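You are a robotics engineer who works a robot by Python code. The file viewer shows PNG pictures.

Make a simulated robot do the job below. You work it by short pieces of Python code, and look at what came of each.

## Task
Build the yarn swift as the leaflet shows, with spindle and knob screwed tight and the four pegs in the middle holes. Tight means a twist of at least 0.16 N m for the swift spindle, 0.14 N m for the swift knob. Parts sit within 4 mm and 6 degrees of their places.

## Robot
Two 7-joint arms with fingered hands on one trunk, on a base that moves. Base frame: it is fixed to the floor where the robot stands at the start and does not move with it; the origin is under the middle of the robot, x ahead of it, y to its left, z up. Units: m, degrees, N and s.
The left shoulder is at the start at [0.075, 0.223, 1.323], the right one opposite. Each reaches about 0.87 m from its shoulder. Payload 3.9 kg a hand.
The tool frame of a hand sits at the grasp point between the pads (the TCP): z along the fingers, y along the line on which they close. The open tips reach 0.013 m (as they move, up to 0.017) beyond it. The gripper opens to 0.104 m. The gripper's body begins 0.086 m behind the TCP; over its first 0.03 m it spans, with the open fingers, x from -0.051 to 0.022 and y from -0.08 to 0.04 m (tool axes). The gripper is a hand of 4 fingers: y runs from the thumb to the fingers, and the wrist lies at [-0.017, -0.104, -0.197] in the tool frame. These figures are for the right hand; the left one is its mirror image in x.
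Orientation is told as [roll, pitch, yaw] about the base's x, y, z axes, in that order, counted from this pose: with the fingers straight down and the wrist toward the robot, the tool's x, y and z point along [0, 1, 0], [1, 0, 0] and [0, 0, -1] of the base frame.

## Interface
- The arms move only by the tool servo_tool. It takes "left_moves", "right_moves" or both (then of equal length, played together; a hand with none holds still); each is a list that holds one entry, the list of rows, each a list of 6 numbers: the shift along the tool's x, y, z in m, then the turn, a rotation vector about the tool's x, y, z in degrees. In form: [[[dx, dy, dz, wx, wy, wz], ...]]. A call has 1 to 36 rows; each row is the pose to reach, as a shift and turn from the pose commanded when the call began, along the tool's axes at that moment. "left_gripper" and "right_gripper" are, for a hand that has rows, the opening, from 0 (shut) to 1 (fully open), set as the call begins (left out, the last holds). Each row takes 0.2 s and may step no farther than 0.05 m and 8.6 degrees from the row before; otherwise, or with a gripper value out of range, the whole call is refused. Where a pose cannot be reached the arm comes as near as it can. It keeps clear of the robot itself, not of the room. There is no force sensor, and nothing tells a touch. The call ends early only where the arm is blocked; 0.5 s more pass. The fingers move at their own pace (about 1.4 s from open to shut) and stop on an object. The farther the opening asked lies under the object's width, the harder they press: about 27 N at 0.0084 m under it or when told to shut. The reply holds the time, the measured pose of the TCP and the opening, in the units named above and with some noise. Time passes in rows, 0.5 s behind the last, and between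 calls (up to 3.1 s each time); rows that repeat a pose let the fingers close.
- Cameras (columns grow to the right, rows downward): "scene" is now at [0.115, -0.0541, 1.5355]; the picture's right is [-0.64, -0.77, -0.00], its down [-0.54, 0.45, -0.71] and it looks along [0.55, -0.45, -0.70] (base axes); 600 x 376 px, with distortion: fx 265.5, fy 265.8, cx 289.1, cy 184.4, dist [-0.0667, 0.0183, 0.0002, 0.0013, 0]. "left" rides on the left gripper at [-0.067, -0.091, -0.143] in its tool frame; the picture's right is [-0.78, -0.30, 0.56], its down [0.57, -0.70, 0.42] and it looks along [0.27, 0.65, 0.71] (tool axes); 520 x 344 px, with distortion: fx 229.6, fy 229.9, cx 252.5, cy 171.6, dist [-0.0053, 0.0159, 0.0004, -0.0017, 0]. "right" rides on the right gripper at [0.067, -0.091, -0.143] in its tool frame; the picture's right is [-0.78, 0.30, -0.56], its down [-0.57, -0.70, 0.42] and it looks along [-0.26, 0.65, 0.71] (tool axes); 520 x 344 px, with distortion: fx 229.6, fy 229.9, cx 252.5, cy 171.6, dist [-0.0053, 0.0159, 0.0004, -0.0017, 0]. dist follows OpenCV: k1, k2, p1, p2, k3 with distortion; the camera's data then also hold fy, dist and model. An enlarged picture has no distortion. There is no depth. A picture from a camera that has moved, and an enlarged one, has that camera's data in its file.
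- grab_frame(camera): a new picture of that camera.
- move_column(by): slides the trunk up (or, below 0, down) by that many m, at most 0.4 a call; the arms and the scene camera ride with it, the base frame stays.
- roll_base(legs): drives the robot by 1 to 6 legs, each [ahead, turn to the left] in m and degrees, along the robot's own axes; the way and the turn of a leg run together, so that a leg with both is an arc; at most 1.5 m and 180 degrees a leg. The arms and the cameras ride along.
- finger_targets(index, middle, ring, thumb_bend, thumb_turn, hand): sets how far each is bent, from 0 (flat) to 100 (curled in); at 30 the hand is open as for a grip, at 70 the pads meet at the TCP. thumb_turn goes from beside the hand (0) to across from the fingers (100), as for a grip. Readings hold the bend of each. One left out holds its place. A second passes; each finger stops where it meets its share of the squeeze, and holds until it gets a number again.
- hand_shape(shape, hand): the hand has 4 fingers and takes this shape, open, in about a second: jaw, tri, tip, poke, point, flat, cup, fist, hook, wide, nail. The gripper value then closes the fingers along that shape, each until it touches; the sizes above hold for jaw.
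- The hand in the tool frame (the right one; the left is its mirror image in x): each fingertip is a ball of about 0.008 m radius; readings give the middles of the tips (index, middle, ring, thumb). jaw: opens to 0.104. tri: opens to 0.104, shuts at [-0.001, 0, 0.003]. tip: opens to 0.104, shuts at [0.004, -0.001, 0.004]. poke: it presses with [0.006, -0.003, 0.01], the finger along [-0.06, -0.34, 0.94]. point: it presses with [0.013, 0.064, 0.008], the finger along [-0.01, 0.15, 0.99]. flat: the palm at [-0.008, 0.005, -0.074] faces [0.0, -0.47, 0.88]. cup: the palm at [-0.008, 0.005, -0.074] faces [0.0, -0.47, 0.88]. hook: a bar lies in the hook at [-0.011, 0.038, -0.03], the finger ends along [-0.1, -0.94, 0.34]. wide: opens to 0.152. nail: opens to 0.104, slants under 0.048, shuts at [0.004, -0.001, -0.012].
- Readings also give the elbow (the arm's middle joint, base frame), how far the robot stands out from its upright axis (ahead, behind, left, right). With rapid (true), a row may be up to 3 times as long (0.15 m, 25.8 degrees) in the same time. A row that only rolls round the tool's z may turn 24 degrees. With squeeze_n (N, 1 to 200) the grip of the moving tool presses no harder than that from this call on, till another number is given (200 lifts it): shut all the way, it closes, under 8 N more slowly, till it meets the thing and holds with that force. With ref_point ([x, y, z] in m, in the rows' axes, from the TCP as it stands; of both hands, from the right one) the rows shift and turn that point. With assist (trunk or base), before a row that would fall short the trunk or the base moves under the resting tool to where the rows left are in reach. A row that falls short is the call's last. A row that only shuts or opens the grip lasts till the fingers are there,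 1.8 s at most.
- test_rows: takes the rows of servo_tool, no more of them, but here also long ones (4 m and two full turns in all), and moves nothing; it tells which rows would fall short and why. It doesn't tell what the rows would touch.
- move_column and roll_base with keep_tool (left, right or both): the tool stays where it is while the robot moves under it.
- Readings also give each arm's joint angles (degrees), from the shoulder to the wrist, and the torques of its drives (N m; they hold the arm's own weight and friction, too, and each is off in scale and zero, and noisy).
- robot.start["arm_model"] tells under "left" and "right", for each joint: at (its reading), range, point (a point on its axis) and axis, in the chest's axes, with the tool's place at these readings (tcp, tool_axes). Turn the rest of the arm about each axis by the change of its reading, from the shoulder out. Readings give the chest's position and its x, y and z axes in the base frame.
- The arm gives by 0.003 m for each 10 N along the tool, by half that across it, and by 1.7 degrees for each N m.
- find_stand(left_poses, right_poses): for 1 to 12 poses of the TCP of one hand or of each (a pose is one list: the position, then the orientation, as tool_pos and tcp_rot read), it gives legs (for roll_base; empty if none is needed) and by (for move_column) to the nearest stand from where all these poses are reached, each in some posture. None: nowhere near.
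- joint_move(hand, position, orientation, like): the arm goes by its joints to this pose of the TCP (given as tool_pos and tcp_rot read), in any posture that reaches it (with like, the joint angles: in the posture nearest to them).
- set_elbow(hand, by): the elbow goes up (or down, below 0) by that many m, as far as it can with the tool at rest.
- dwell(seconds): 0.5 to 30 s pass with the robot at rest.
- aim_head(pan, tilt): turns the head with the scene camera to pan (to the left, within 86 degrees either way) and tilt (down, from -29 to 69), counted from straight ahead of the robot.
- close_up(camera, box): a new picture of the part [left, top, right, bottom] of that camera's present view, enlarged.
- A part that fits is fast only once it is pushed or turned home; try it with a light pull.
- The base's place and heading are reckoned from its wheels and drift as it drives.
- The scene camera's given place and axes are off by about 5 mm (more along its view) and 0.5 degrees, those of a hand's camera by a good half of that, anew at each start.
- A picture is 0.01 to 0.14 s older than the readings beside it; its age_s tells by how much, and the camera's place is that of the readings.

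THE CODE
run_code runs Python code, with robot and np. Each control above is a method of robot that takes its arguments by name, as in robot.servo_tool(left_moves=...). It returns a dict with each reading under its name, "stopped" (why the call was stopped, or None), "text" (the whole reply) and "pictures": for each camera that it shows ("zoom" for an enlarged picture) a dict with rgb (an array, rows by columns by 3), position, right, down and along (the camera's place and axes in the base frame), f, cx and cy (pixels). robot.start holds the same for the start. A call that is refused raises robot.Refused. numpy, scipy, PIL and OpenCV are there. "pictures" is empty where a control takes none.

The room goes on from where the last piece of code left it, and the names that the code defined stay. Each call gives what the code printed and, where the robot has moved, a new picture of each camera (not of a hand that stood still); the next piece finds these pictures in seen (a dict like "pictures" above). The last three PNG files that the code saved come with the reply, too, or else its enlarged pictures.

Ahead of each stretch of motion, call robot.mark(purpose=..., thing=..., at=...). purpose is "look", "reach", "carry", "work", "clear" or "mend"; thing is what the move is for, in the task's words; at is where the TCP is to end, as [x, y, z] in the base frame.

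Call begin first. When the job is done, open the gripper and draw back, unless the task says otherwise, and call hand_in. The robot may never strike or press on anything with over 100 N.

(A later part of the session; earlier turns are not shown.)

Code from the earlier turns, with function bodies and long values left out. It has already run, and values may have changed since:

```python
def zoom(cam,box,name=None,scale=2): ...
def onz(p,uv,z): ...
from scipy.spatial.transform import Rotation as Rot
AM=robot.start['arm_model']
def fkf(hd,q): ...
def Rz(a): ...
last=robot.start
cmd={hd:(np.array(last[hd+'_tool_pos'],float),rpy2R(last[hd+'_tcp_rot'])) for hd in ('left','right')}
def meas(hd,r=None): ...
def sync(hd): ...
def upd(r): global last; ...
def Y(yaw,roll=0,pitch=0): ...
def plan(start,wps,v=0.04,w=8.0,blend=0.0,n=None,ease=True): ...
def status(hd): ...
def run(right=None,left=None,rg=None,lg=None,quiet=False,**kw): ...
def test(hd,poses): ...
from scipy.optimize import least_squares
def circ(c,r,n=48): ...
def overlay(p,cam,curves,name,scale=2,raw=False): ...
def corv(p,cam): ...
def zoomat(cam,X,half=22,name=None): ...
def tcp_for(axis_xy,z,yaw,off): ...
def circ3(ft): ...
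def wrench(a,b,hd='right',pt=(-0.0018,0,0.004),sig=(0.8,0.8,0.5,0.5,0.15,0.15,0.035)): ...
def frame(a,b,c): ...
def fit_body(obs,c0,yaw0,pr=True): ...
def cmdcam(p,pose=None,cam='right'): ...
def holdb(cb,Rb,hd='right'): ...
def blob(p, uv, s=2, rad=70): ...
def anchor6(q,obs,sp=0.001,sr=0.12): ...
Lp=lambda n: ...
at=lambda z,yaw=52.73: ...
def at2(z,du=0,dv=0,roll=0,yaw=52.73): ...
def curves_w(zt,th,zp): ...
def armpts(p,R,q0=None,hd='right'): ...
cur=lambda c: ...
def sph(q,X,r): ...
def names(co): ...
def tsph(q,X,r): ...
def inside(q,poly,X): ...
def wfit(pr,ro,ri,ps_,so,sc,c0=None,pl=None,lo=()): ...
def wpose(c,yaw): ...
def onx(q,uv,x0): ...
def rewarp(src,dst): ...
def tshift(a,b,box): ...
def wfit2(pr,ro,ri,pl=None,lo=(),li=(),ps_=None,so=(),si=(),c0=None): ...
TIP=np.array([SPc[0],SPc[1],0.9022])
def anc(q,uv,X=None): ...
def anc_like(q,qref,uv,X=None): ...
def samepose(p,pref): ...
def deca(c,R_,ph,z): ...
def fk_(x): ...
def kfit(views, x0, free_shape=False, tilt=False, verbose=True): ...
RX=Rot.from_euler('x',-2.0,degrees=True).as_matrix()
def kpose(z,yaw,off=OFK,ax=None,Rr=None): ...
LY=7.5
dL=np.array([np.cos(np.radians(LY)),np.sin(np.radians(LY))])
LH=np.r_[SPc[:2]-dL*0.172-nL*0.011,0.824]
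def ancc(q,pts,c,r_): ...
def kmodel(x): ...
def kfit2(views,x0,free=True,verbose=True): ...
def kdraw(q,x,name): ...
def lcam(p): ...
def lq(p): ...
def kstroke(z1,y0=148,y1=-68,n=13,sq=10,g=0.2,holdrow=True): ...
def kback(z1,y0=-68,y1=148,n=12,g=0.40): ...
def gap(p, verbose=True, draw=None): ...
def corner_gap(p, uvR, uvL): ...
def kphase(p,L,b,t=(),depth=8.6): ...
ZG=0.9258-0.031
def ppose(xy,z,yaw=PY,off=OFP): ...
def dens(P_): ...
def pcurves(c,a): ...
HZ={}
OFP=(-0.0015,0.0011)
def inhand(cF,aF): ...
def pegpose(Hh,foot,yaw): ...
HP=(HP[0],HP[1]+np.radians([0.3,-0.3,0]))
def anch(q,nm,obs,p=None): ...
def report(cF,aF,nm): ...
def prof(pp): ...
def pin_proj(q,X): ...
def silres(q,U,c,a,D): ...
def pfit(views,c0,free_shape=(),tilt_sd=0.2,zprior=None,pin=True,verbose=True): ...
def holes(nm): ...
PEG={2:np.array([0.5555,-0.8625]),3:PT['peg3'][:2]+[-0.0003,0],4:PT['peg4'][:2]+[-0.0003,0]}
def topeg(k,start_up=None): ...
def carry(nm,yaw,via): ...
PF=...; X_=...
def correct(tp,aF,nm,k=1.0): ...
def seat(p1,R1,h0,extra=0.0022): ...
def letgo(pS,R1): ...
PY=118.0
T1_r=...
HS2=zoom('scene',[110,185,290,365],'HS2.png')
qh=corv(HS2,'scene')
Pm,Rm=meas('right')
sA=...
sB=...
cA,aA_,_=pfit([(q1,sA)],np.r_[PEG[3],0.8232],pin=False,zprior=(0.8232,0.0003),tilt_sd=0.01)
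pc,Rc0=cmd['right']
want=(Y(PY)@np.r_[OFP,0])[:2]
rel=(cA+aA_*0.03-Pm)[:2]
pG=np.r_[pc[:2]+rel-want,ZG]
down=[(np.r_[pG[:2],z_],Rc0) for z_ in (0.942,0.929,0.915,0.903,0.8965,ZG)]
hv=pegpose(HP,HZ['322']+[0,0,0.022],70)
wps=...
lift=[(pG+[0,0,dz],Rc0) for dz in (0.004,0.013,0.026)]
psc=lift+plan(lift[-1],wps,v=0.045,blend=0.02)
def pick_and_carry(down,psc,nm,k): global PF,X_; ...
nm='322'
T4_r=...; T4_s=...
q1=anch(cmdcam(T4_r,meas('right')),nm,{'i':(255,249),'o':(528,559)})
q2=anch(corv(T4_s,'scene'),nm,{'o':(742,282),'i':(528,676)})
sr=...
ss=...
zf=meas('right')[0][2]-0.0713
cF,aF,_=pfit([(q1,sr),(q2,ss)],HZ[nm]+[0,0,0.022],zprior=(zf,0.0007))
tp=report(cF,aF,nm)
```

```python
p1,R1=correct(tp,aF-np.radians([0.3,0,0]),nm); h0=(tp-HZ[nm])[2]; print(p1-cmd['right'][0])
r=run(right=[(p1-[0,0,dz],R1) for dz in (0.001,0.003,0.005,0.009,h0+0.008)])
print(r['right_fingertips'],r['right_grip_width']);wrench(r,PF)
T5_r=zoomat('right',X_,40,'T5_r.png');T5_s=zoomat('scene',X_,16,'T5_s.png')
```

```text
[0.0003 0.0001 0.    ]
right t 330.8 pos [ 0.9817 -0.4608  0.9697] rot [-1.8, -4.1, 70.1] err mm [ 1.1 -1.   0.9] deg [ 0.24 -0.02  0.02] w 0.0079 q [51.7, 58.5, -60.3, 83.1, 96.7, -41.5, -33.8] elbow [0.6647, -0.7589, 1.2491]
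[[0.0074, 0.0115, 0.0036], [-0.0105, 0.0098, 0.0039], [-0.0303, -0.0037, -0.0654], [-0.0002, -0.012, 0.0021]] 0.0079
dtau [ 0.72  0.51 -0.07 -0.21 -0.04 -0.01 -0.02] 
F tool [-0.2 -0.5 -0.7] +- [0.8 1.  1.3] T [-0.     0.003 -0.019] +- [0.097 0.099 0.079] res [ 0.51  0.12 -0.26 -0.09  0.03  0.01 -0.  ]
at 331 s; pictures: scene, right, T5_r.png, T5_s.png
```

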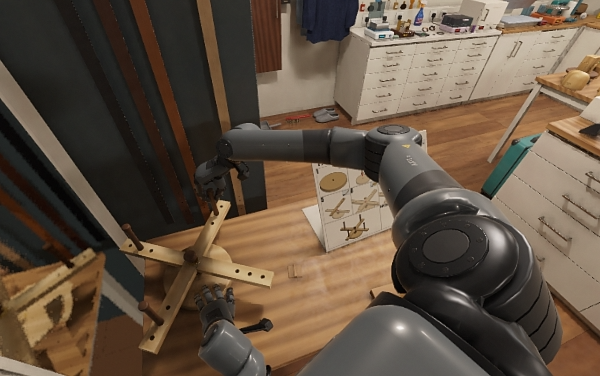

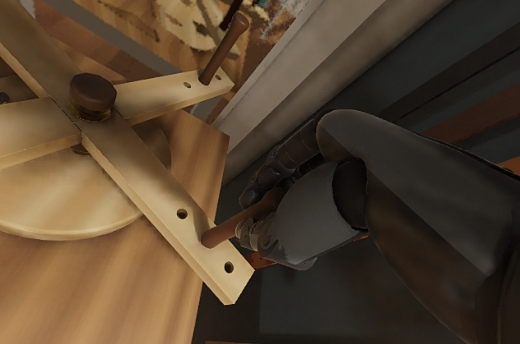

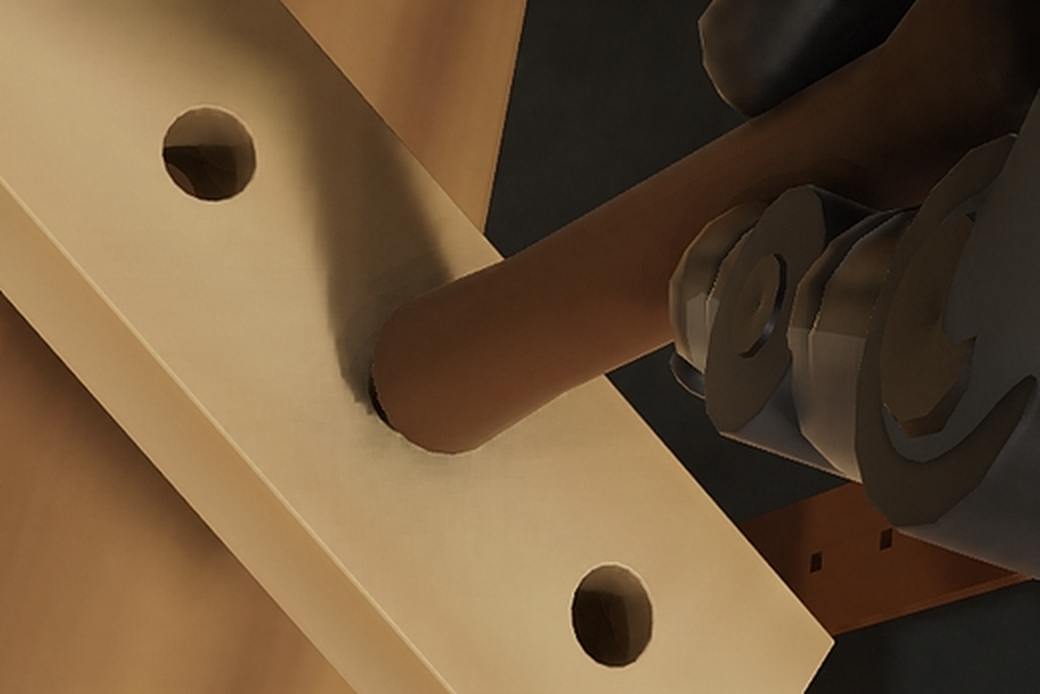

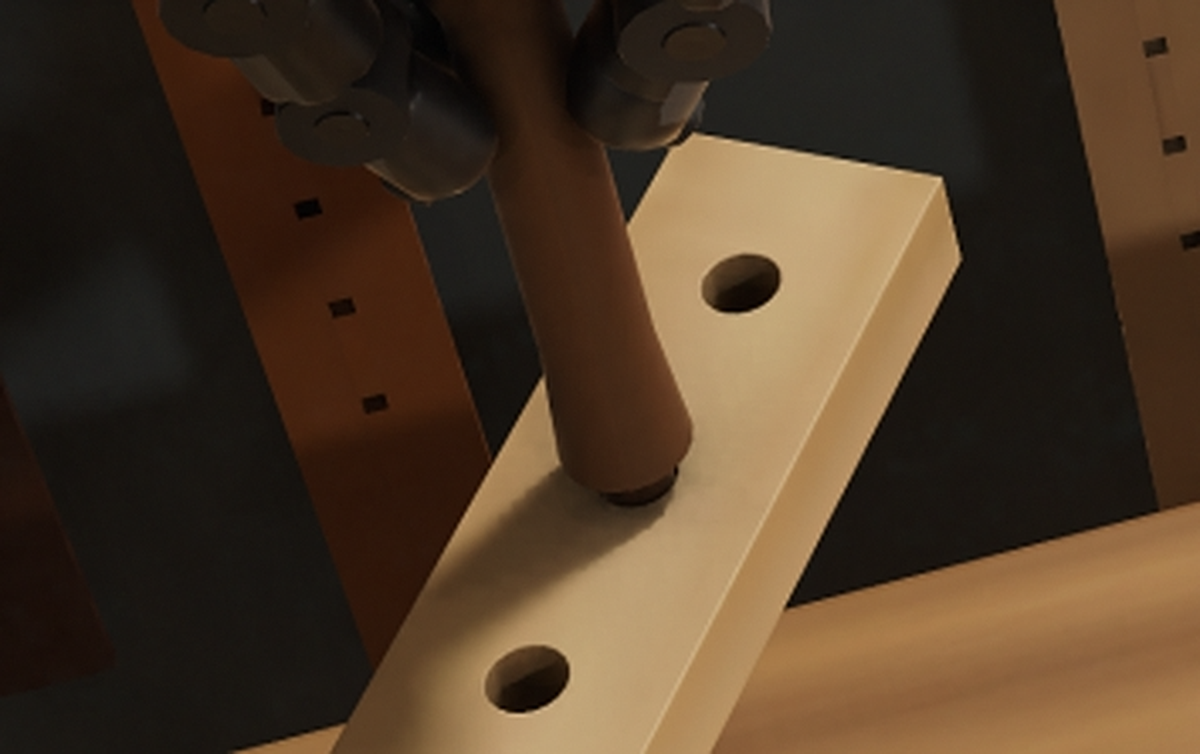

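```python
pS=seat(p1,R1,h0)
r=letgo(pS,R1)
T7_s=zoomat('scene',X_+[0,0,0.02],22,'T7_s.png')
PY=72.0; PEG[4]=np.array([0.5326,-0.9802])
hv=ppose(PEG[4],0.950,PY,OFP)
wps=[(np.array([0.80,-0.57,1.01]),Y(PY)@RX),(np.array([0.665,-0.72,0.97]),Y(PY)@RX),(np.r_[hv[0][:2]+[0.025,0.05],0.955],hv[1]),hv]
ps=plan(cmd['right'],wps,v=0.047,blend=0.04);print(len(ps))
t_=test('right',ps+[ppose(PEG[4],ZG,PY,OFP)])
if 'every row' in t_['text']:
    robot.mark(purpose='reach',thing='peg',at=[float(x) for x in ppose(PEG[4],ZG,PY,OFP)[0]])
    r=run(right=ps)
    U1_r=zoomat('right',np.r_[PEG[4],0.88],56,'U1_r.png')
```

```text
right t 331.9 pos [ 0.9814 -0.4605  0.9592] rot [-1.9, -4.1, 70.1] err mm [ 0.8 -0.7  0.6] deg [ 0.2  -0.11  0.01] w 0.0082 q [51.7, 57.8, -61.7, 81.9, 97.4, -40.2, -34.9] elbow [0.6636, -0.7559, 1.2507]
dtau [ 0.05 -0.62 -0.51  0.38  0.11 -0.19  0.01] 
F tool [ 1.  -0.1  0.3] +- [0.8 1.  1.4] T [ 0.014 -0.002 -0.029] +- [0.097 0.099 0.079] res [ 0.42 -0.16 -0.17  0.02 -0.04 -0.02  0.  ]
right t 334.4 pos [ 0.9809 -0.4615  1.0219] rot [-1.9, -4.1, 70.1] err mm [ 0.3 -1.7  1.3] deg [ 0.2  -0.11  0.01] w 0.038 q [54.5, 62.8, -59.0, 88.0, 97.5, -44.8, -29.9] elbow [0.6635, -0.772, 1.2764]
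17
every row is in reach
right fingertips at the last pose, as now bent (base frame): [[0.53, -0.952, 0.891], [0.549, -0.958, 0.891], [0.556, -0.999, 0.948], [0.522, -1.007, 0.89]]
right t 338.3 pos [ 0.5296 -0.9782  0.95  ] rot [-0.1, -2.0, 71.8] err mm [-0.4  2.3  0. ] deg [-0.03 -0.09 -0.2 ] w 0.038 q [86.1, 130.4, -147.9, 81.9, 164.4, -67.3, -137.6] elbow [0.3988, -0.8884, 1.4059]
at 338 s; pictures: scene, right, left, T7_s.png, U1_r.png
```

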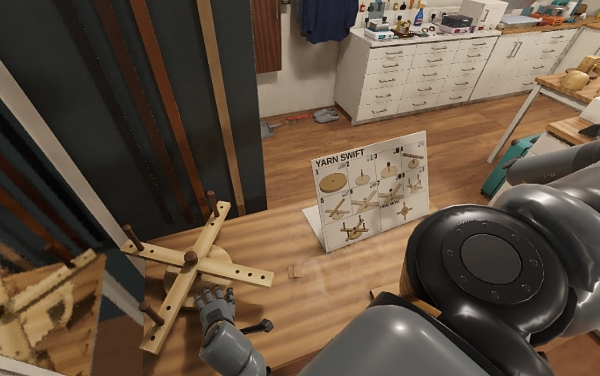

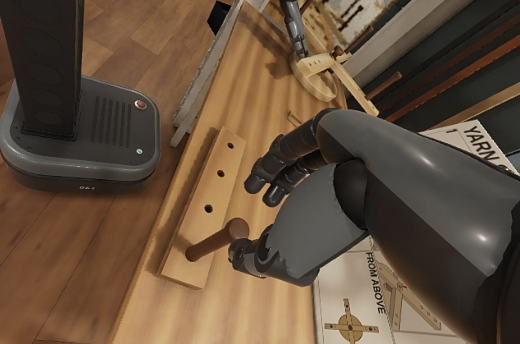

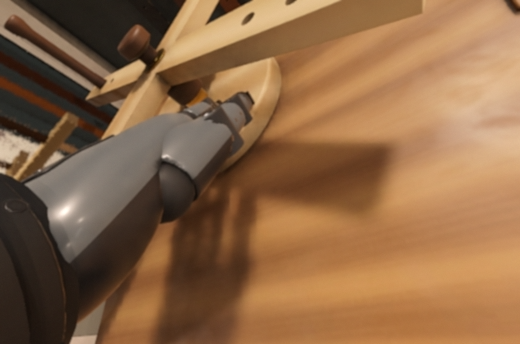

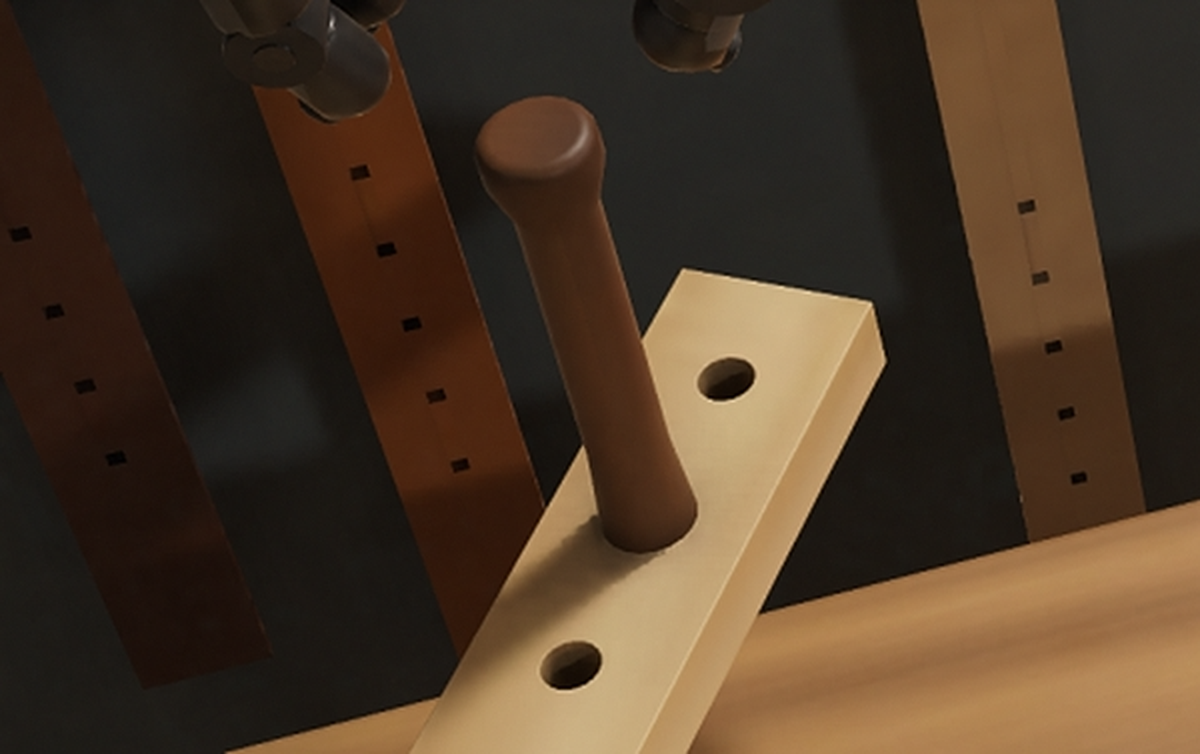

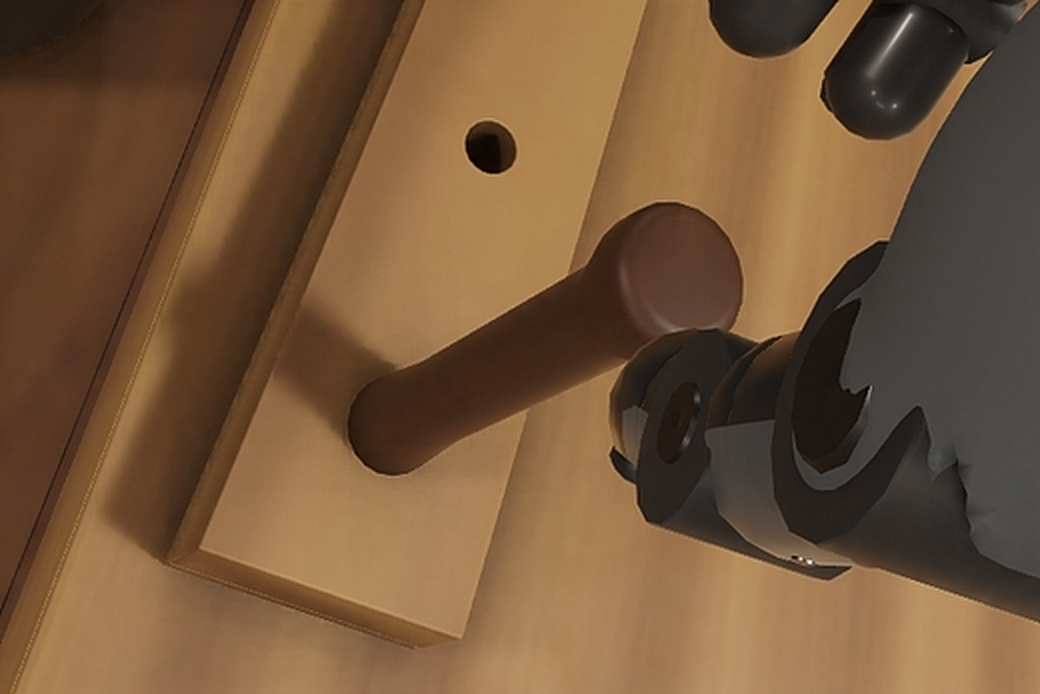

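```python
HS3=zoom('scene',[110,185,290,365]); qh=corv(HS3,'scene')
nm='232'; X=onz(qh,blob(HS3,(816,357),rad=24),0.8903); print(X,np.round((X-HZ[nm])*1000,1)); HZ[nm]=X
Pm,Rm=meas('right'); q1=cmdcam(U1_r,(Pm,Rm))
sA=[(349,425),(358,395),(382,377),(420,361),(490,320),(560,281),(600,243),(630,213),(668,202),(715,219),(743,280),(735,320),(610,368),(540,403),(460,441),(395,475),(363,462)]
cA,aA_,_=pfit([(q1,sA)],np.r_[PEG[4],0.8232],pin=False,zprior=(0.8232,0.0003),tilt_sd=0.01)
pc,Rc0=cmd['right']; want=(Y(PY)@np.r_[OFP,0])[:2]
rel=(cA+aA_*0.03-Pm)[:2]; print(rel,want)
pG=np.r_[pc[:2]+rel-want,ZG]
down=[(np.r_[pG[:2],z_],Rc0) for z_ in (0.942,0.929,0.915,0.903,0.8965,ZG)]
hv=pegpose(HP,HZ[nm]+[0,0,0.022],78)
wps=[(pG+[0,0,0.04],Rc0),(pG+[0.02,0.035,0.058],Rc0),(np.array([0.68,-0.71,0.985]),Y(76)@RX),(np.r_[hv[0][:2]+[-0.012,-0.045],1.003],hv[1]),(hv[0]+[0,0,0.014],hv[1]),hv]
lift=[(pG+[0,0,dz],Rc0) for dz in (0.004,0.013,0.026)]
psc=lift+plan(lift[-1],wps,v=0.045,blend=0.012)
t_=test('right',down+psc+[(hv[0]-[0,0,0.025],hv[1]),(hv[0]+[0,0,0.04],hv[1])])
print(np.array([p_ for p_,_ in psc]))
```

```text
[ 0.7514 -0.4865  0.8903] [ 0.  -0.2 -0. ]
foot [ 0.5325 -0.9803  0.8232] +- [0.25 0.21 0.3 ] tilt [-0.09  0.14] +- [0.19 0.2 ] shape [] 
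 res [-0.1  0.  -0.4 -0.   0.4 -0.5 -0.3  0.  -1.2  0.7  0.  -0.8 -0.9  0.1  0.1 -0.2  0.2 -0.2  0.2 -0.1]
[ 0.0029 -0.002 ] [0.0018 0.0006]
right hand would fall short: row 1, 2, 3, 4, 5, 6, 7, 8, 9 (row 1: joint 3, 5 at its end (1 is at the shoulder); short by 0.009 m and 0.0 degrees; another posture of the arm reaches the last pose; with assist the robot looks for a place from which the rows are in reach)
right fingertips at the last pose, as now bent (base frame): [[0.745, -0.46, 1.02], [0.764, -0.464, 1.02], [0.775, -0.504, 1.077], [0.742, -0.516, 1.019]]
[[ 0.5312 -0.9831  0.8988]
 [ 0.5312 -0.9831  0.9078]
 [ 0.5312 -0.9831  0.9208]
 [ 0.5359 -0.9747  0.9391]
 [ 0.5551 -0.9409  0.9538]
 [ 0.5748 -0.9044  0.9587]
 [ 0.5945 -0.8679  0.9636]
 [ 0.6143 -0.8315  0.9686]
 [ 0.634  -0.795   0.9735]
 [ 0.6537 -0.7585  0.9784]
 [ 0.6735 -0.7221  0.9834]
 [ 0.6883 -0.6834  0.9877]
 [ 0.7007 -0.6438  0.9917]
 [ 0.7132 -0.6041  0.9958]
 [ 0.7256 -0.5644  0.9998]
 [ 0.7377 -0.5247  1.0019]
 [ 0.7462 -0.4927  0.9974]
 [ 0.7475 -0.4878  0.983 ]]
at 338 s; pictures: scene, 831_zoom.png
```

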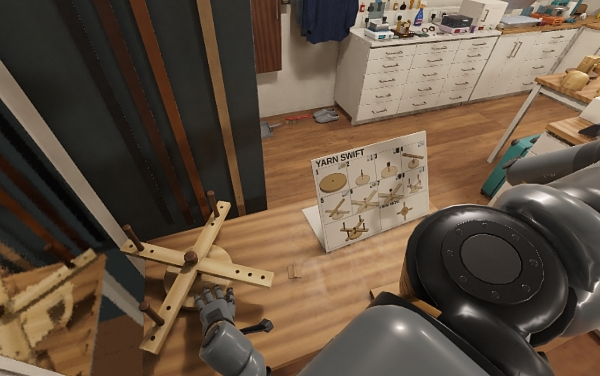

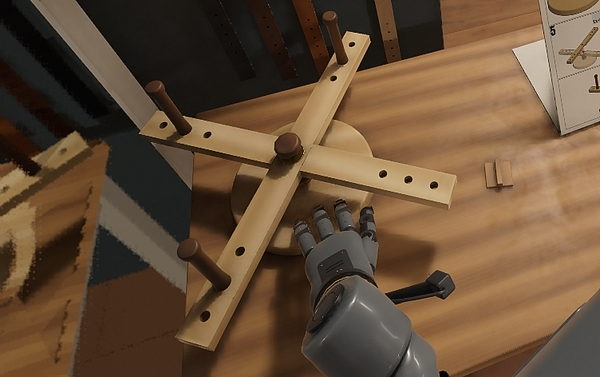

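```python
axis=pc[:2]+rel
for y1 in (50,60,85,95,105):
    dn=[]
    for z_,s in zip((0.948,0.941,0.929,0.915,0.903,0.8965,ZG),(0.25,0.5,0.72,0.9,1,1,1)):
        y_=PY+(y1-PY)*s; dn.append((tcp_for(axis,z_,y_,OFP)[0],Y(y_)@RX))
    print(y1,end=' '); test('right',dn)
```

```text
50 right hand would fall short: row 3, 4, 5, 6, 7 (row 3: joint 2, 3 at its end (1 is at the shoulder); short by 0.008 m and 3.0 degrees; another posture of the arm reaches the last pose; with assist the robot looks for a place from which the rows are in reach)
right fingertips at the last pose, as now bent (base frame): [[0.542, -0.956, 0.891], [0.557, -0.969, 0.891], [0.548, -1.009, 0.948], [0.513, -1.004, 0.89]]
60 right hand would fall short: row 3, 4, 5, 6, 7 (row 3: joint 2, 3 at its end (1 is at the shoulder); short by 0.01 m and 2.0 degrees; another posture of the arm reaches the last pose; with assist the robot looks for a place from which the rows are in reach)
right fingertips at the last pose, as now bent (base frame): [[0.537, -0.955, 0.891], [0.554, -0.965, 0.891], [0.553, -1.006, 0.948], [0.517, -1.007, 0.89]]
85 right hand would fall short: row 3, 4, 5, 6, 7 (row 3: joint 2, 3 at its end (1 is at the shoulder); short by 0.015 m and 3.0 degrees; another posture of the arm reaches the last pose; with assist the robot looks for a place from which the rows are in reach)
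right fingertips at the last pose, as now bent (base frame): [[0.525, -0.956, 0.891], [0.545, -0.958, 0.891], [0.561, -0.995, 0.948], [0.529, -1.011, 0.89]]
95 right hand would fall short: row 2, 3, 4, 5, 6, 7 (row 2: joint 2, 3 at its end (1 is at the shoulder); short by 0.005 m and 3.0 degrees; another posture of the arm reaches the last pose; with assist the robot looks for a place from which the rows are in reach)
right fingertips at the last pose, as now bent (base frame): [[0.52, -0.958, 0.891], [0.54, -0.956, 0.891], [0.562, -0.99, 0.948], [0.534, -1.012, 0.89]]
105 right hand would fall short: row 2, 3, 4, 5, 6, 7 (row 2: joint 2, 3 at its end (1 is at the shoulder); short by 0.005 m and 5.0 degrees; another posture of the arm reaches the last pose; with assist the robot looks for a place from which the rows are in reach)
right fingertips at the last pose, as now bent (base frame): [[0.516, -0.96, 0.891], [0.536, -0.955, 0.891], [0.563, -0.985, 0.948], [0.539, -1.011, 0.89]]
at 338 s; pictures: scene
```

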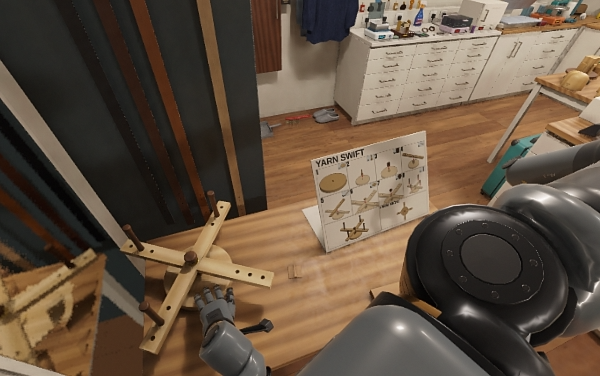

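```python
RNG=np.array(AM['right']['range'])
Rb=Rz(14.4); ob=np.array(last['chest position'])
def solve(p,R,q0,fix=None):
    pc_=Rb.T@(p-ob);T_=Rb.T@R
    def f(q):
        x,Rr,P,A=fkf('right',q); out=list((x-pc_)*100)+list(Rot.from_matrix(Rr@T_.T).as_rotvec()*20)
        out+=list((q-q0)*1e-3)
        return np.array(out)
    s=least_squares(f,q0); return s.x,np.abs(f(s.x)[:6]).max()
def manifold(p,R,q0,steps=40,ds=6):
    q,e=solve(p,R,q0); res=[]
    for sg in (1,-1):
        qq=q.copy();prev=None;lst=[]
        for k in range(steps):
            x,Rr,P,A=fkf('right',qq);J=np.vstack([np.cross(A,x-P).T,A.T]);n=np.linalg.svd(J)[2][-1]
            if prev is None: n=n*sg*np.sign(n[0])
            elif n@prev<0:n=-n
            prev=n; qq,e=solve(p,R,qq+n*ds); x,Rr,P,A=fkf('right',qq); lst.append((qq.copy(),Rb@P[3]+ob))
        res.append(lst)
    return res[1][::-1]+res[0]
qn=np.array(last['right_joint angles'])
for q_,el in manifold(cmd['right'][0],cmd['right'][1],qn,steps=16,ds=14):
    print(np.round(q_),np.round(el,2),'ok' if ((q_>=RNG[:,0])&(q_<=RNG[:,1])).all() else '')
```

```text
[ -74.  118.  -20.   73.  212.  -73. -161.] [ 0.51 -0.87  1.41] 
[ -64.  117.  -28.   75.  209.  -72. -159.] [ 0.5  -0.88  1.41] 
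[ -53.  116.  -36.   76.  206.  -71. -158.] [ 0.5  -0.88  1.41] 
[ -43.  115.  -45.   77.  205.  -71. -157.] [ 0.49 -0.88  1.41] 
[ -33.  115.  -55.   77.  203.  -70. -157.] [ 0.49 -0.88  1.42] 
[ -22.  115.  -64.   78.  201.  -70. -156.] [ 0.49 -0.88  1.42] 
[ -12.  114.  -73.   78.  200.  -70. -156.] [ 0.49 -0.88  1.42] 
[  -2.  114.  -83.   79.  198.  -69. -155.] [ 0.48 -0.88  1.42] 
[   9.  115.  -92.   79.  196.  -69. -155.] [ 0.48 -0.88  1.42] 
[  19.  115. -101.   79.  195.  -69. -154.] [ 0.48 -0.88  1.42] 
[  29.  115. -111.   79.  193.  -69. -153.] [ 0.48 -0.88  1.42] 
[  39.  116. -120.   79.  191.  -68. -152.] [ 0.47 -0.88  1.42] 
[  50.  116. -129.   79.  188.  -68. -151.] [ 0.47 -0.89  1.42] 
[  60.  118. -137.   79.  185.  -68. -150.] [ 0.46 -0.89  1.42] 
[  70.  121. -143.   79.  180.  -67. -147.] [ 0.45 -0.89  1.42] 
[  79.  125. -147.   80.  173.  -67. -143.] [ 0.43 -0.89  1.41] 
[  93.  136. -148.   83.  155.  -69. -132.] [ 0.38 -0.89  1.39] 
[  99.  142. -147.   84.  146.  -71. -127.] [ 0.35 -0.88  1.37] ok
[ 104.  148. -144.   85.  137.  -75. -122.] [ 0.33 -0.88  1.35] 
[ 110.  154. -142.   86.  128.  -79. -118.] [ 0.31 -0.87  1.33] 
[ 116.  161. -139.   86.  119.  -84. -114.] [ 0.3  -0.86  1.3 ] 
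[ 122.  166. -135.   87.  111.  -90. -111.] [ 0.29 -0.84  1.27] 
[ 128.  172. -131.   87.  103.  -96. -109.] [ 0.29 -0.83  1.23] 
[ 135.  177. -127.   87.   95. -102. -108.] [ 0.3  -0.82  1.2 ] 
[ 142.  181. -122.   86.   87. -109. -108.] [ 0.31 -0.8   1.18] 
[ 149.  184. -117.   86.   78. -115. -109.] [ 0.33 -0.79  1.15] 
[ 156.  187. -112.   85.   69. -120. -111.] [ 0.35 -0.78  1.14] 
[ 163.  189. -107.   84.   60. -125. -114.] [ 0.38 -0.77  1.12] 
[ 170.  190. -102.   83.   51. -129. -118.] [ 0.41 -0.76  1.12] 
[ 176.  190.  -98.   81.   41. -132. -123.] [ 0.43 -0.75  1.11] 
[ 182.  189.  -93.   80.   30. -134. -128.] [ 0.46 -0.75  1.11] 
[ 187.  188.  -89.   78.   20. -135. -134.] [ 0.48 -0.74  1.12]
at 338 s; pictures: none, as the robot has not moved
```

```python
PY4=60.0
axis=np.array([0.5325,-0.9802])-np.array([-0.0003,0.0002])
tgt=(tcp_for(axis,0.9415,PY4,OFP)[0],Y(PY4)@RX)
psr=[(tcp_for(axis,z_,y_,OFP)[0],Y(y_)@RX) for z_,y_ in ((0.950,69),(0.948,65),(0.945,62),(0.9415,PY4))]
LREST=(np.array([0.545,-0.345,0.925]),Y(0))
wl=[(np.r_[LH[:2],0.828],Y(LY)),(np.r_[LH[:2]-dL*0.05,0.84],Y(LY)),LREST]
psl=plan(cmd['left'],wl,v=0.03,blend=0.012)
t1=test('right',psr);t2=test('left',psl)
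if 'every row' in t1['text'] and 'every row' in t2['text']:
    robot.mark(purpose='reach',thing='peg',at=[float(tgt[0][0]),float(tgt[0][1]),float(ZG)])
    r=run(right=psr,left=psl,rg=0.34)
    U2_r=zoomat('right',np.r_[PEG[4],0.88],56,'U2_r.png'); print(r['chest position'])
```

```text
every row is in reach
right fingertips at the last pose, as now bent (base frame): [[0.537, -0.953, 0.938], [0.554, -0.963, 0.938], [0.552, -1.004, 0.995], [0.517, -1.005, 0.937]]
every row is in reach
left fingertips at the last pose, as now bent (base frame): [[0.64, -0.361, 0.949], [0.65, -0.334, 0.943], [0.641, -0.306, 0.948], [0.601, -0.386, 0.971]]
right t 340.6 pos [ 0.531  -0.9801  0.9411] rot [-0.1, -2.0, 59.8] err mm [ 0.   0.5 -0.4] deg [-0.05 -0.09 -0.2 ] w 0.0358 q [95.0, 142.5, -146.9, 85.1, 153.1, -63.8, -122.9] elbow [0.3449, -0.882, 1.3792]
left t 340.6 pos [ 0.5436 -0.3438  0.9244] rot [0.0, -0.2, 0.0] err mm [-1.4  1.2 -0.6] deg [ 0.  -0.2 -0. ] w 0.0962 q [-14.9, 31.4, -71.3, 133.0, -34.4, -76.8, 56.0] elbow [0.2032, -0.0804, 1.071]
[0.2897, -0.4181, 1.3231]
at 341 s; pictures: scene, right, left, U2_r.png
```

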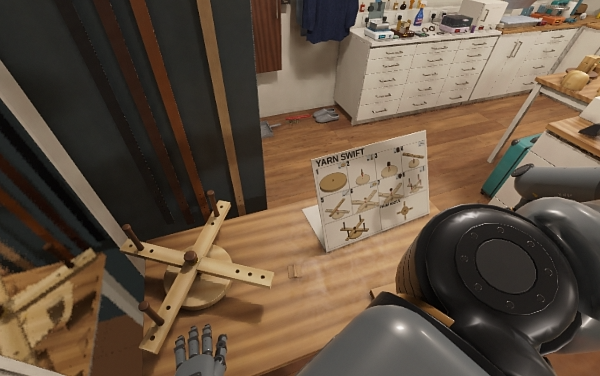

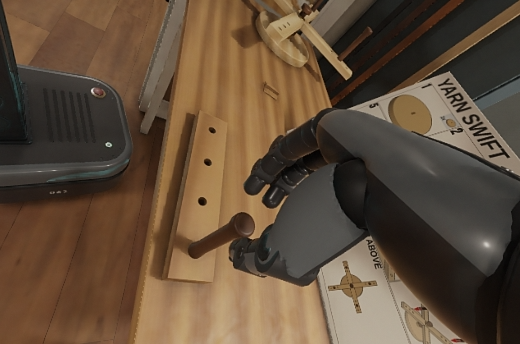

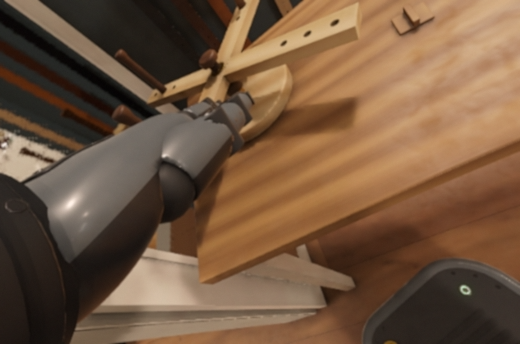

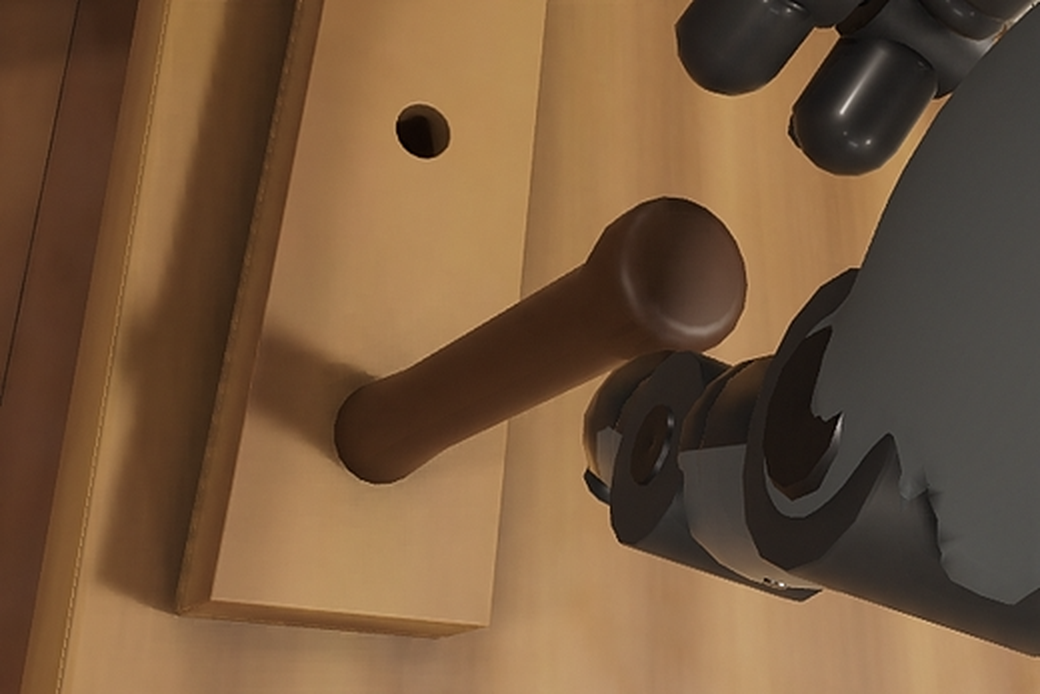

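```python
import inspect
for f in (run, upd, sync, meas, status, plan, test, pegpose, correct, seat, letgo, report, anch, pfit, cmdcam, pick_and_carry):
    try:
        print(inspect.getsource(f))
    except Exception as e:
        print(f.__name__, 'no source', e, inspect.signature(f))
print(cmd, ZG, PY4, HP, HZ)
status()
```

```text
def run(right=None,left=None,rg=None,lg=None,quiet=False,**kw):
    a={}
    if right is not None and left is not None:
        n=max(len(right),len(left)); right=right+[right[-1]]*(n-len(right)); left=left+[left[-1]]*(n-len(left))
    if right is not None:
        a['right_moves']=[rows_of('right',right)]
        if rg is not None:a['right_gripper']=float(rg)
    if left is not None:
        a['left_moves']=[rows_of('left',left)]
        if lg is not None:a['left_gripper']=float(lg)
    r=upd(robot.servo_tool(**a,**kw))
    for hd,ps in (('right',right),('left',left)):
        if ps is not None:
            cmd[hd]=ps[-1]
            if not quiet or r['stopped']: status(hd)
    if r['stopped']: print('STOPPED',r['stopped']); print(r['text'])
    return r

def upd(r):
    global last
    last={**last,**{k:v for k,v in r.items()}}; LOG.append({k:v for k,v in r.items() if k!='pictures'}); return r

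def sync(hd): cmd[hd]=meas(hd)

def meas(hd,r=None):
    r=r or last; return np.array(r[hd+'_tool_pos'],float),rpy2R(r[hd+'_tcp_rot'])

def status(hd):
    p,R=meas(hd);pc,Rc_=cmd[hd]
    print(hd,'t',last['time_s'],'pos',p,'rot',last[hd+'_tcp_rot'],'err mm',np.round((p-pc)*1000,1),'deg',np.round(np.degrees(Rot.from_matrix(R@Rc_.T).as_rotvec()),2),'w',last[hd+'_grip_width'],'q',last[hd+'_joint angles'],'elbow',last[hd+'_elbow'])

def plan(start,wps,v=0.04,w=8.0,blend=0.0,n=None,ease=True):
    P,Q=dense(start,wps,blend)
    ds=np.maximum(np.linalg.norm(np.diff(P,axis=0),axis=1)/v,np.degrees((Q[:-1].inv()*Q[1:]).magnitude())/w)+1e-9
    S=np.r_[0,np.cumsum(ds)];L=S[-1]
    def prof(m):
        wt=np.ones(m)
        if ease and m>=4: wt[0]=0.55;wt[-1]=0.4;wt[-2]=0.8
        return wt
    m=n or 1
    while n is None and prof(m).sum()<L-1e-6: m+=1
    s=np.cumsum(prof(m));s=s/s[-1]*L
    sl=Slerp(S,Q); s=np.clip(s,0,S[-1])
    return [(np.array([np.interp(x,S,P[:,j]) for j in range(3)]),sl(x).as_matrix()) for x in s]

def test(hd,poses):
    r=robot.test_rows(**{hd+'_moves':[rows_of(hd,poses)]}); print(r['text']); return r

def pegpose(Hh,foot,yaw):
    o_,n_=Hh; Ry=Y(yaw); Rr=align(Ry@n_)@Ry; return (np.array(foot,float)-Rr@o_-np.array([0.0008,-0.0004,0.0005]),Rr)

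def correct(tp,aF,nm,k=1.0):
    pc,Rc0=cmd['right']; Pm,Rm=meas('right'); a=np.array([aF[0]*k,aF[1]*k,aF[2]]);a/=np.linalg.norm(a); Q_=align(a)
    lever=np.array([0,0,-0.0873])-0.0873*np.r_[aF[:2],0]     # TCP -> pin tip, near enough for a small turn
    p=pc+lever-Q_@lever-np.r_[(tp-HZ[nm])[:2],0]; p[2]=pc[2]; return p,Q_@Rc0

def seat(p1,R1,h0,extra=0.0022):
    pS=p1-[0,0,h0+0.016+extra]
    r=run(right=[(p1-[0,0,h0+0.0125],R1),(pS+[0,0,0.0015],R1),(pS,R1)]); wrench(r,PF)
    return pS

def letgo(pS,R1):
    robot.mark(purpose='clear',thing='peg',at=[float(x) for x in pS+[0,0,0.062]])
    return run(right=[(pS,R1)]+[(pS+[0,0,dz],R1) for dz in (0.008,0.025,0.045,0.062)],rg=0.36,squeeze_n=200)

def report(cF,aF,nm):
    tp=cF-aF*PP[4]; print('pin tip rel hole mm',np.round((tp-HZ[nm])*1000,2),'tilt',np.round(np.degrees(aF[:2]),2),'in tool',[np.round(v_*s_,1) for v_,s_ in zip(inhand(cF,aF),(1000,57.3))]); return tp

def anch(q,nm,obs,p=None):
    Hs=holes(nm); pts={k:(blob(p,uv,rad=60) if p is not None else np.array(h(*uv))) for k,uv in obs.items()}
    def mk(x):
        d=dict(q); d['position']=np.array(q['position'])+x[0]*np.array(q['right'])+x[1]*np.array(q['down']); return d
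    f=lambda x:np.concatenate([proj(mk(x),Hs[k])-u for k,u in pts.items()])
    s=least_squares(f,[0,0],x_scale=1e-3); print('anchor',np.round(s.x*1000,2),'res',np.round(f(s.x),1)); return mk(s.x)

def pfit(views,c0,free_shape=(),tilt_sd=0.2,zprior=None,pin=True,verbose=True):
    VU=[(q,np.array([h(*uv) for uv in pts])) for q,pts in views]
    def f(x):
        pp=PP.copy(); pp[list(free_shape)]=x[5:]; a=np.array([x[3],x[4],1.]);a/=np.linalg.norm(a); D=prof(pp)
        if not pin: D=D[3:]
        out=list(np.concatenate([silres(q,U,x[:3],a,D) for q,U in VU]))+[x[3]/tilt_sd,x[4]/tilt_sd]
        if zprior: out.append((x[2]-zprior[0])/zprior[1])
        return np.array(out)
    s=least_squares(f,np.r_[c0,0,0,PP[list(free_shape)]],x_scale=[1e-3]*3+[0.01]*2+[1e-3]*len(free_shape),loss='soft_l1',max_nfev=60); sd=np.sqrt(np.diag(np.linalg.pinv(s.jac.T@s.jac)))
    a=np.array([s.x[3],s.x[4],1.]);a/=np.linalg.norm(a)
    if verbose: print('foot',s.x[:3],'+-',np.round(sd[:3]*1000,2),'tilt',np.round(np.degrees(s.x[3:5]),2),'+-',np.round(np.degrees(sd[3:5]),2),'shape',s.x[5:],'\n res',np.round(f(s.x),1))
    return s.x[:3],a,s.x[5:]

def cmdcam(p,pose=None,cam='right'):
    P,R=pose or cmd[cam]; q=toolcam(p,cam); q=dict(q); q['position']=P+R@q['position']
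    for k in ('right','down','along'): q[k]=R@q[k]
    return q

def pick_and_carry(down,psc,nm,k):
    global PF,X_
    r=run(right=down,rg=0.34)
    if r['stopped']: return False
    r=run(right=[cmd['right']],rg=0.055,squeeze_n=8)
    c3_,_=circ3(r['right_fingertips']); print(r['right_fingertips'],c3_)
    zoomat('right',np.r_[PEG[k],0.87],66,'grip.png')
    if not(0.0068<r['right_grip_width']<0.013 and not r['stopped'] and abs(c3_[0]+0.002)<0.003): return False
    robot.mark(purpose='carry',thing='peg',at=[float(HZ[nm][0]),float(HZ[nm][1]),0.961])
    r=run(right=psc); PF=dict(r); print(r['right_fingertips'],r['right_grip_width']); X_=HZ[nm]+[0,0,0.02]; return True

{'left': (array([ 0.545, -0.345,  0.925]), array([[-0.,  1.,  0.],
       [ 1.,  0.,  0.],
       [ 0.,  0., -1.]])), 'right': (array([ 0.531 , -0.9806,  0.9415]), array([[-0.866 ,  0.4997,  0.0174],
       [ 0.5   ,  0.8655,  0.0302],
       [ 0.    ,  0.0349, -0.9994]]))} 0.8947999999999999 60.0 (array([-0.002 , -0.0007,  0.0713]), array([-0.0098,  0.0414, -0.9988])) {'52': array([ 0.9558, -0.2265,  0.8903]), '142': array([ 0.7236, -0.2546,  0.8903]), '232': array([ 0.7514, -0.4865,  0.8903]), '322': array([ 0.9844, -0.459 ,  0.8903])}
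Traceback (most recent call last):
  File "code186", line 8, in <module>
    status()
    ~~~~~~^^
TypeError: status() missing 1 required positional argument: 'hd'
at 341 s; pictures: none, as the robot has not moved
```

```python
status('right'); status('left')
print({k:v for k,v in last.items() if k not in ('pictures','text')})
zp=zoomat('right',np.r_[PEG[4],0.87],66,'p4.png')
```

```text
right t 340.6 pos [ 0.531  -0.9801  0.9411] rot [-0.1, -2.0, 59.8] err mm [ 0.   0.5 -0.4] deg [-0.05 -0.09 -0.2 ] w 0.0358 q [95.0, 142.5, -146.9, 85.1, 153.1, -63.8, -122.9] elbow [0.3449, -0.882, 1.3792]
left t 340.6 pos [ 0.5436 -0.3438  0.9244] rot [0.0, -0.2, 0.0] err mm [-1.4  1.2 -0.6] deg [ 0.  -0.2 -0. ] w 0.0962 q [-14.9, 31.4, -71.3, 133.0, -34.4, -76.8, 56.0] elbow [0.2032, -0.0804, 1.071]
{'stopped': None, 'time_s': 340.6, 'left_tool_pos': [0.5436, -0.3438, 0.9244], 'left_tcp_rot': [0.0, -0.2, 0.0], 'left_grip_width': 0.0962, 'left_shape': 'flat', 'left_bend': [1.0, 0.0, 1.0, 70.0, 0.0], 'left_fingertips': [[-0.0154, 0.095, -0.0252], [0.011, 0.1057, -0.0187], [0.0388, 0.0957, -0.0237], [-0.0412, 0.056, -0.047]], 'left_joint angles': [-14.9, 31.4, -71.3, 133.0, -34.4, -76.8, 56.0], 'left_joint torques': [0.51, -1.18, 0.17, 8.98, -1.42, 0.35, 0.12], 'left_elbow': [0.2032, -0.0804, 1.071], 'right_tool_pos': [0.531, -0.9801, 0.9411], 'right_tcp_rot': [-0.1, -2.0, 59.8], 'right_grip_width': 0.0358, 'right_shape': 'tri', 'right_bend': [56.0, 57.0, 95.0, 55.0, 100.0], 'right_fingertips': [[0.0089, 0.0255, 0.004], [-0.0109, 0.0251, 0.0037], [-0.0291, -0.0063, -0.0528], [-0.0004, -0.0269, 0.0028]], 'right_joint angles': [95.0, 142.5, -146.9, 85.1, 153.1, -63.8, -122.9], 'right_joint torques': [-2.23, -2.9, 5.88, -2.14, 0.18, -0.37, 0.08], 'right_elbow': [0.3449, -0.882, 1.3792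], 'trunk travel left (down, up)': [-0.775, 0.165], 'robot x, y, heading': [0.2929, -0.4185, 14.4], 'stands out': [0.383, 0.24, 0.418, 0.745], 'chest position': [0.2897, -0.4181, 1.3231], 'chest axes': [[0.9685, 0.2491, 0.0001], [-0.2491, 0.9685, 0.0], [-0.0001, -0.0001, 1.0]], 'head pan, tilt': [-39.6, 44.6], 'arm_model': {'left': {'at': [14.22, -4.74, -54.54, 113.22, -23.5, -103.44, 50.11], 'range': [[-66.0, 170.0], [-23.0, 147.0], [-147.0, 147.0], [2.0, 144.0], [-164.0, 164.0], [-115.0, 115.0], [-172.0, 172.0]], 'point': [[0.0699, 0.1538, 0.0], [0.0749, 0.2232, 0.0006], [0.0947, 0.2153, -0.0835], [0.1554, 0.1714, -0.2739], [0.2064, 0.0776, -0.2369], [0.3272, -0.0559, -0.0785], [0.3603, -0.0559, -0.1224]], 'axis': [[0.0, -0.9554, -0.2953], [0.9693, -0.0725, 0.2348], [-0.228, 0.0912, 0.9694], [-0.8428, -0.5171, -0.1495], [-0.3583, 0.7462, -0.5611], [-0.6127, -0.6414, -0.4617], [-0.6019, 0.0001, 0.7986]], 'slides': [False, False, False, False, False, False, False], 'tcp': [0.4317, -0.0727, -0.275], 'tool_axes': [[0.0, 1.0, -0.0001], [1.0, 0.0, 0.0001], [0.0001, -0.0001, -1.0]]}, 'right': {'at': [-38.53, 47.7, 69.17, 103.6, 85.46, -88.68, -32.95], 'range': [[-66.0, 170.0], [-23.0, 147.0], [-147.0, 147.0], [2.0, 144.0], [-164.0, 164.0], [-115.0, 115.0], [-172.0, 172.0]], 'point': [[0.0699, -0.1532, 0.0001], [0.0571, -0.2214, 0.0044], [0.0106, -0.2808, -0.0384], [-0.081, -0.4409, -0.127], [-0.0179, -0.5251, -0.0856], [0.1138, -0.7027, 0.0071], [0.1469, -0.7028, -0.0369]], 'axis': [[0.0, -0.9553, 0.2957], [-0.7823, 0.1842, 0.595], [-0.5366, -0.6843, -0.4937], [-0.6188, -0.0787, 0.7816], [0.6839, -0.5436, 0.4866], [-0.4343, -0.8392, -0.3272], [0.6018, -0.0001, -0.7986]], 'slides': [False, False, False, False, False, False, False], 'tcp': [0.2183, -0.686, -0.1895], 'tool_axes':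 [[-0.0001, 1.0, -0.0002], [1.0, 0.0001, 0.0], [0.0, -0.0002, -1.0]]}}, "right joints allow a turn about the tool's z of": [20.0, -20.0], "left joints allow a turn about the tool's z of": [280.0, -60.0], 'taken': ''}
at 341 s; pictures: p4.png
```

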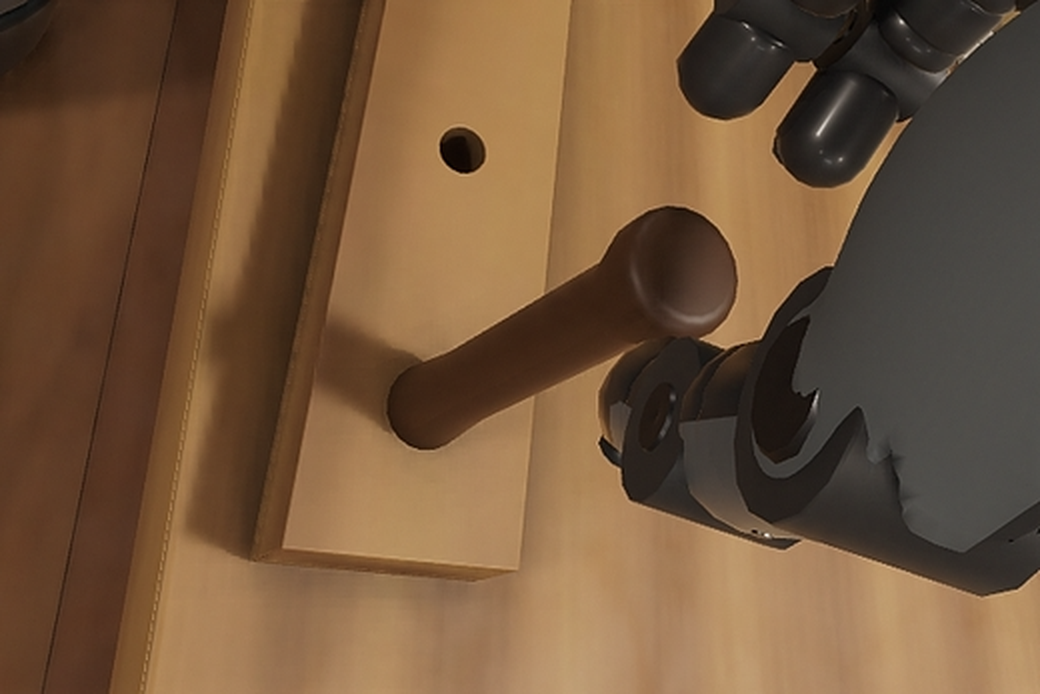

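```python
pts=[(670,206),(700,214),(725,240),(737,280),(728,315),(620,232),(590,270),(540,297),(480,333),(410,366),(388,403),(398,437),(425,450),(490,414),(540,385),(600,352)]
c_,a_,_=pfit([(cmdcam(zp,meas('right')),pts)],np.r_[PEG[4],0.8232],pin=False,zprior=(0.8232,0.0003),tilt_sd=0.01)
Pm,Rm=meas('right')
print('peg axis in tool at grip height', Rm.T@(c_+a_*0.0713-(Pm-[0,0,0.0465])), 'HP',HP)
print(PEG)
```

```text
foot [ 0.5328 -0.9807  0.8231] +- [0.36 0.26 0.3 ] tilt [ 0.11 -0.07] +- [0.25 0.21] shape [] 
 res [-0.6  0.1  0.1 -0.  -0.5 -0.6 -1.1 -0.  -0.3 -0.1 -0.6  0.4  0.5 -0.5 -3.  -5.1  0.2 -0.1 -0.2]
peg axis in tool at grip height [-0.002   0.0004  0.0002] HP (array([-0.002 , -0.0007,  0.0713]), array([-0.0098,  0.0414, -0.9988]))
{2: array([ 0.5555, -0.8625]), 3: array([ 0.5453, -0.9221]), 4: array([ 0.5326, -0.9802])}
at 341 s; pictures: none, as the robot has not moved
```

```python
robot.mark(purpose='reach',thing='peg',at=[0.531,-0.9806,float(ZG)])
z0c=last['chest position'][2]
r=upd(robot.move_column(by=-0.0465)); print(r['stopped'], r['chest position'], r['right_tool_pos'], r['left_tool_pos'])
dzc=r['chest position'][2]-z0c
for hd in ('left','right'): cmd[hd]=(cmd[hd][0]+[0,0,dzc],cmd[hd][1])
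status('right')
if not r['stopped'] and abs(r['right_tool_pos'][2]-ZG)<0.002 and np.linalg.norm(np.array(r['right_tool_pos'][:2])-[0.531,-0.9803])<0.0015:
    r=run(right=[cmd['right']],rg=0.055,squeeze_n=8)
    c3_,_=circ3(r['right_fingertips']); print(r['right_fingertips'],c3_, r['right_grip_width'])
zp=zoomat('right',np.r_[PEG[4],0.87],66,'grip.png')
```

```text
None [0.2897, -0.4186, 1.276] [0.5322, -0.9804, 0.8944] [0.546, -0.3444, 0.8783]
right t 341.7 pos [ 0.5322 -0.9804  0.8944] rot [-0.1, -2.0, 59.8] err mm [ 1.2  0.2 -0. ] deg [-0.05 -0.09 -0.2 ] w 0.0358 q [95.8, 143.2, -146.9, 85.1, 152.1, -64.0, -122.4] elbow [0.3418, -0.8807, 1.3315]
right t 343.2 pos [ 0.5323 -0.9805  0.8942] rot [-0.1, -2.0, 59.8] err mm [ 1.3  0.1 -0.2] deg [-0.05 -0.09 -0.2 ] w 0.0066 q [95.8, 143.2, -146.9, 85.1, 152.1, -64.0, -122.4] elbow [0.3418, -0.8807, 1.3315]
[[0.0078, 0.01, 0.0041], [-0.0113, 0.0102, 0.0035], [-0.0302, -0.0063, -0.0602], [-0.0004, -0.0124, 0.0026]] [-0.0018  0.0008] 0.0066
at 343 s; pictures: scene, right, left, grip.png
```

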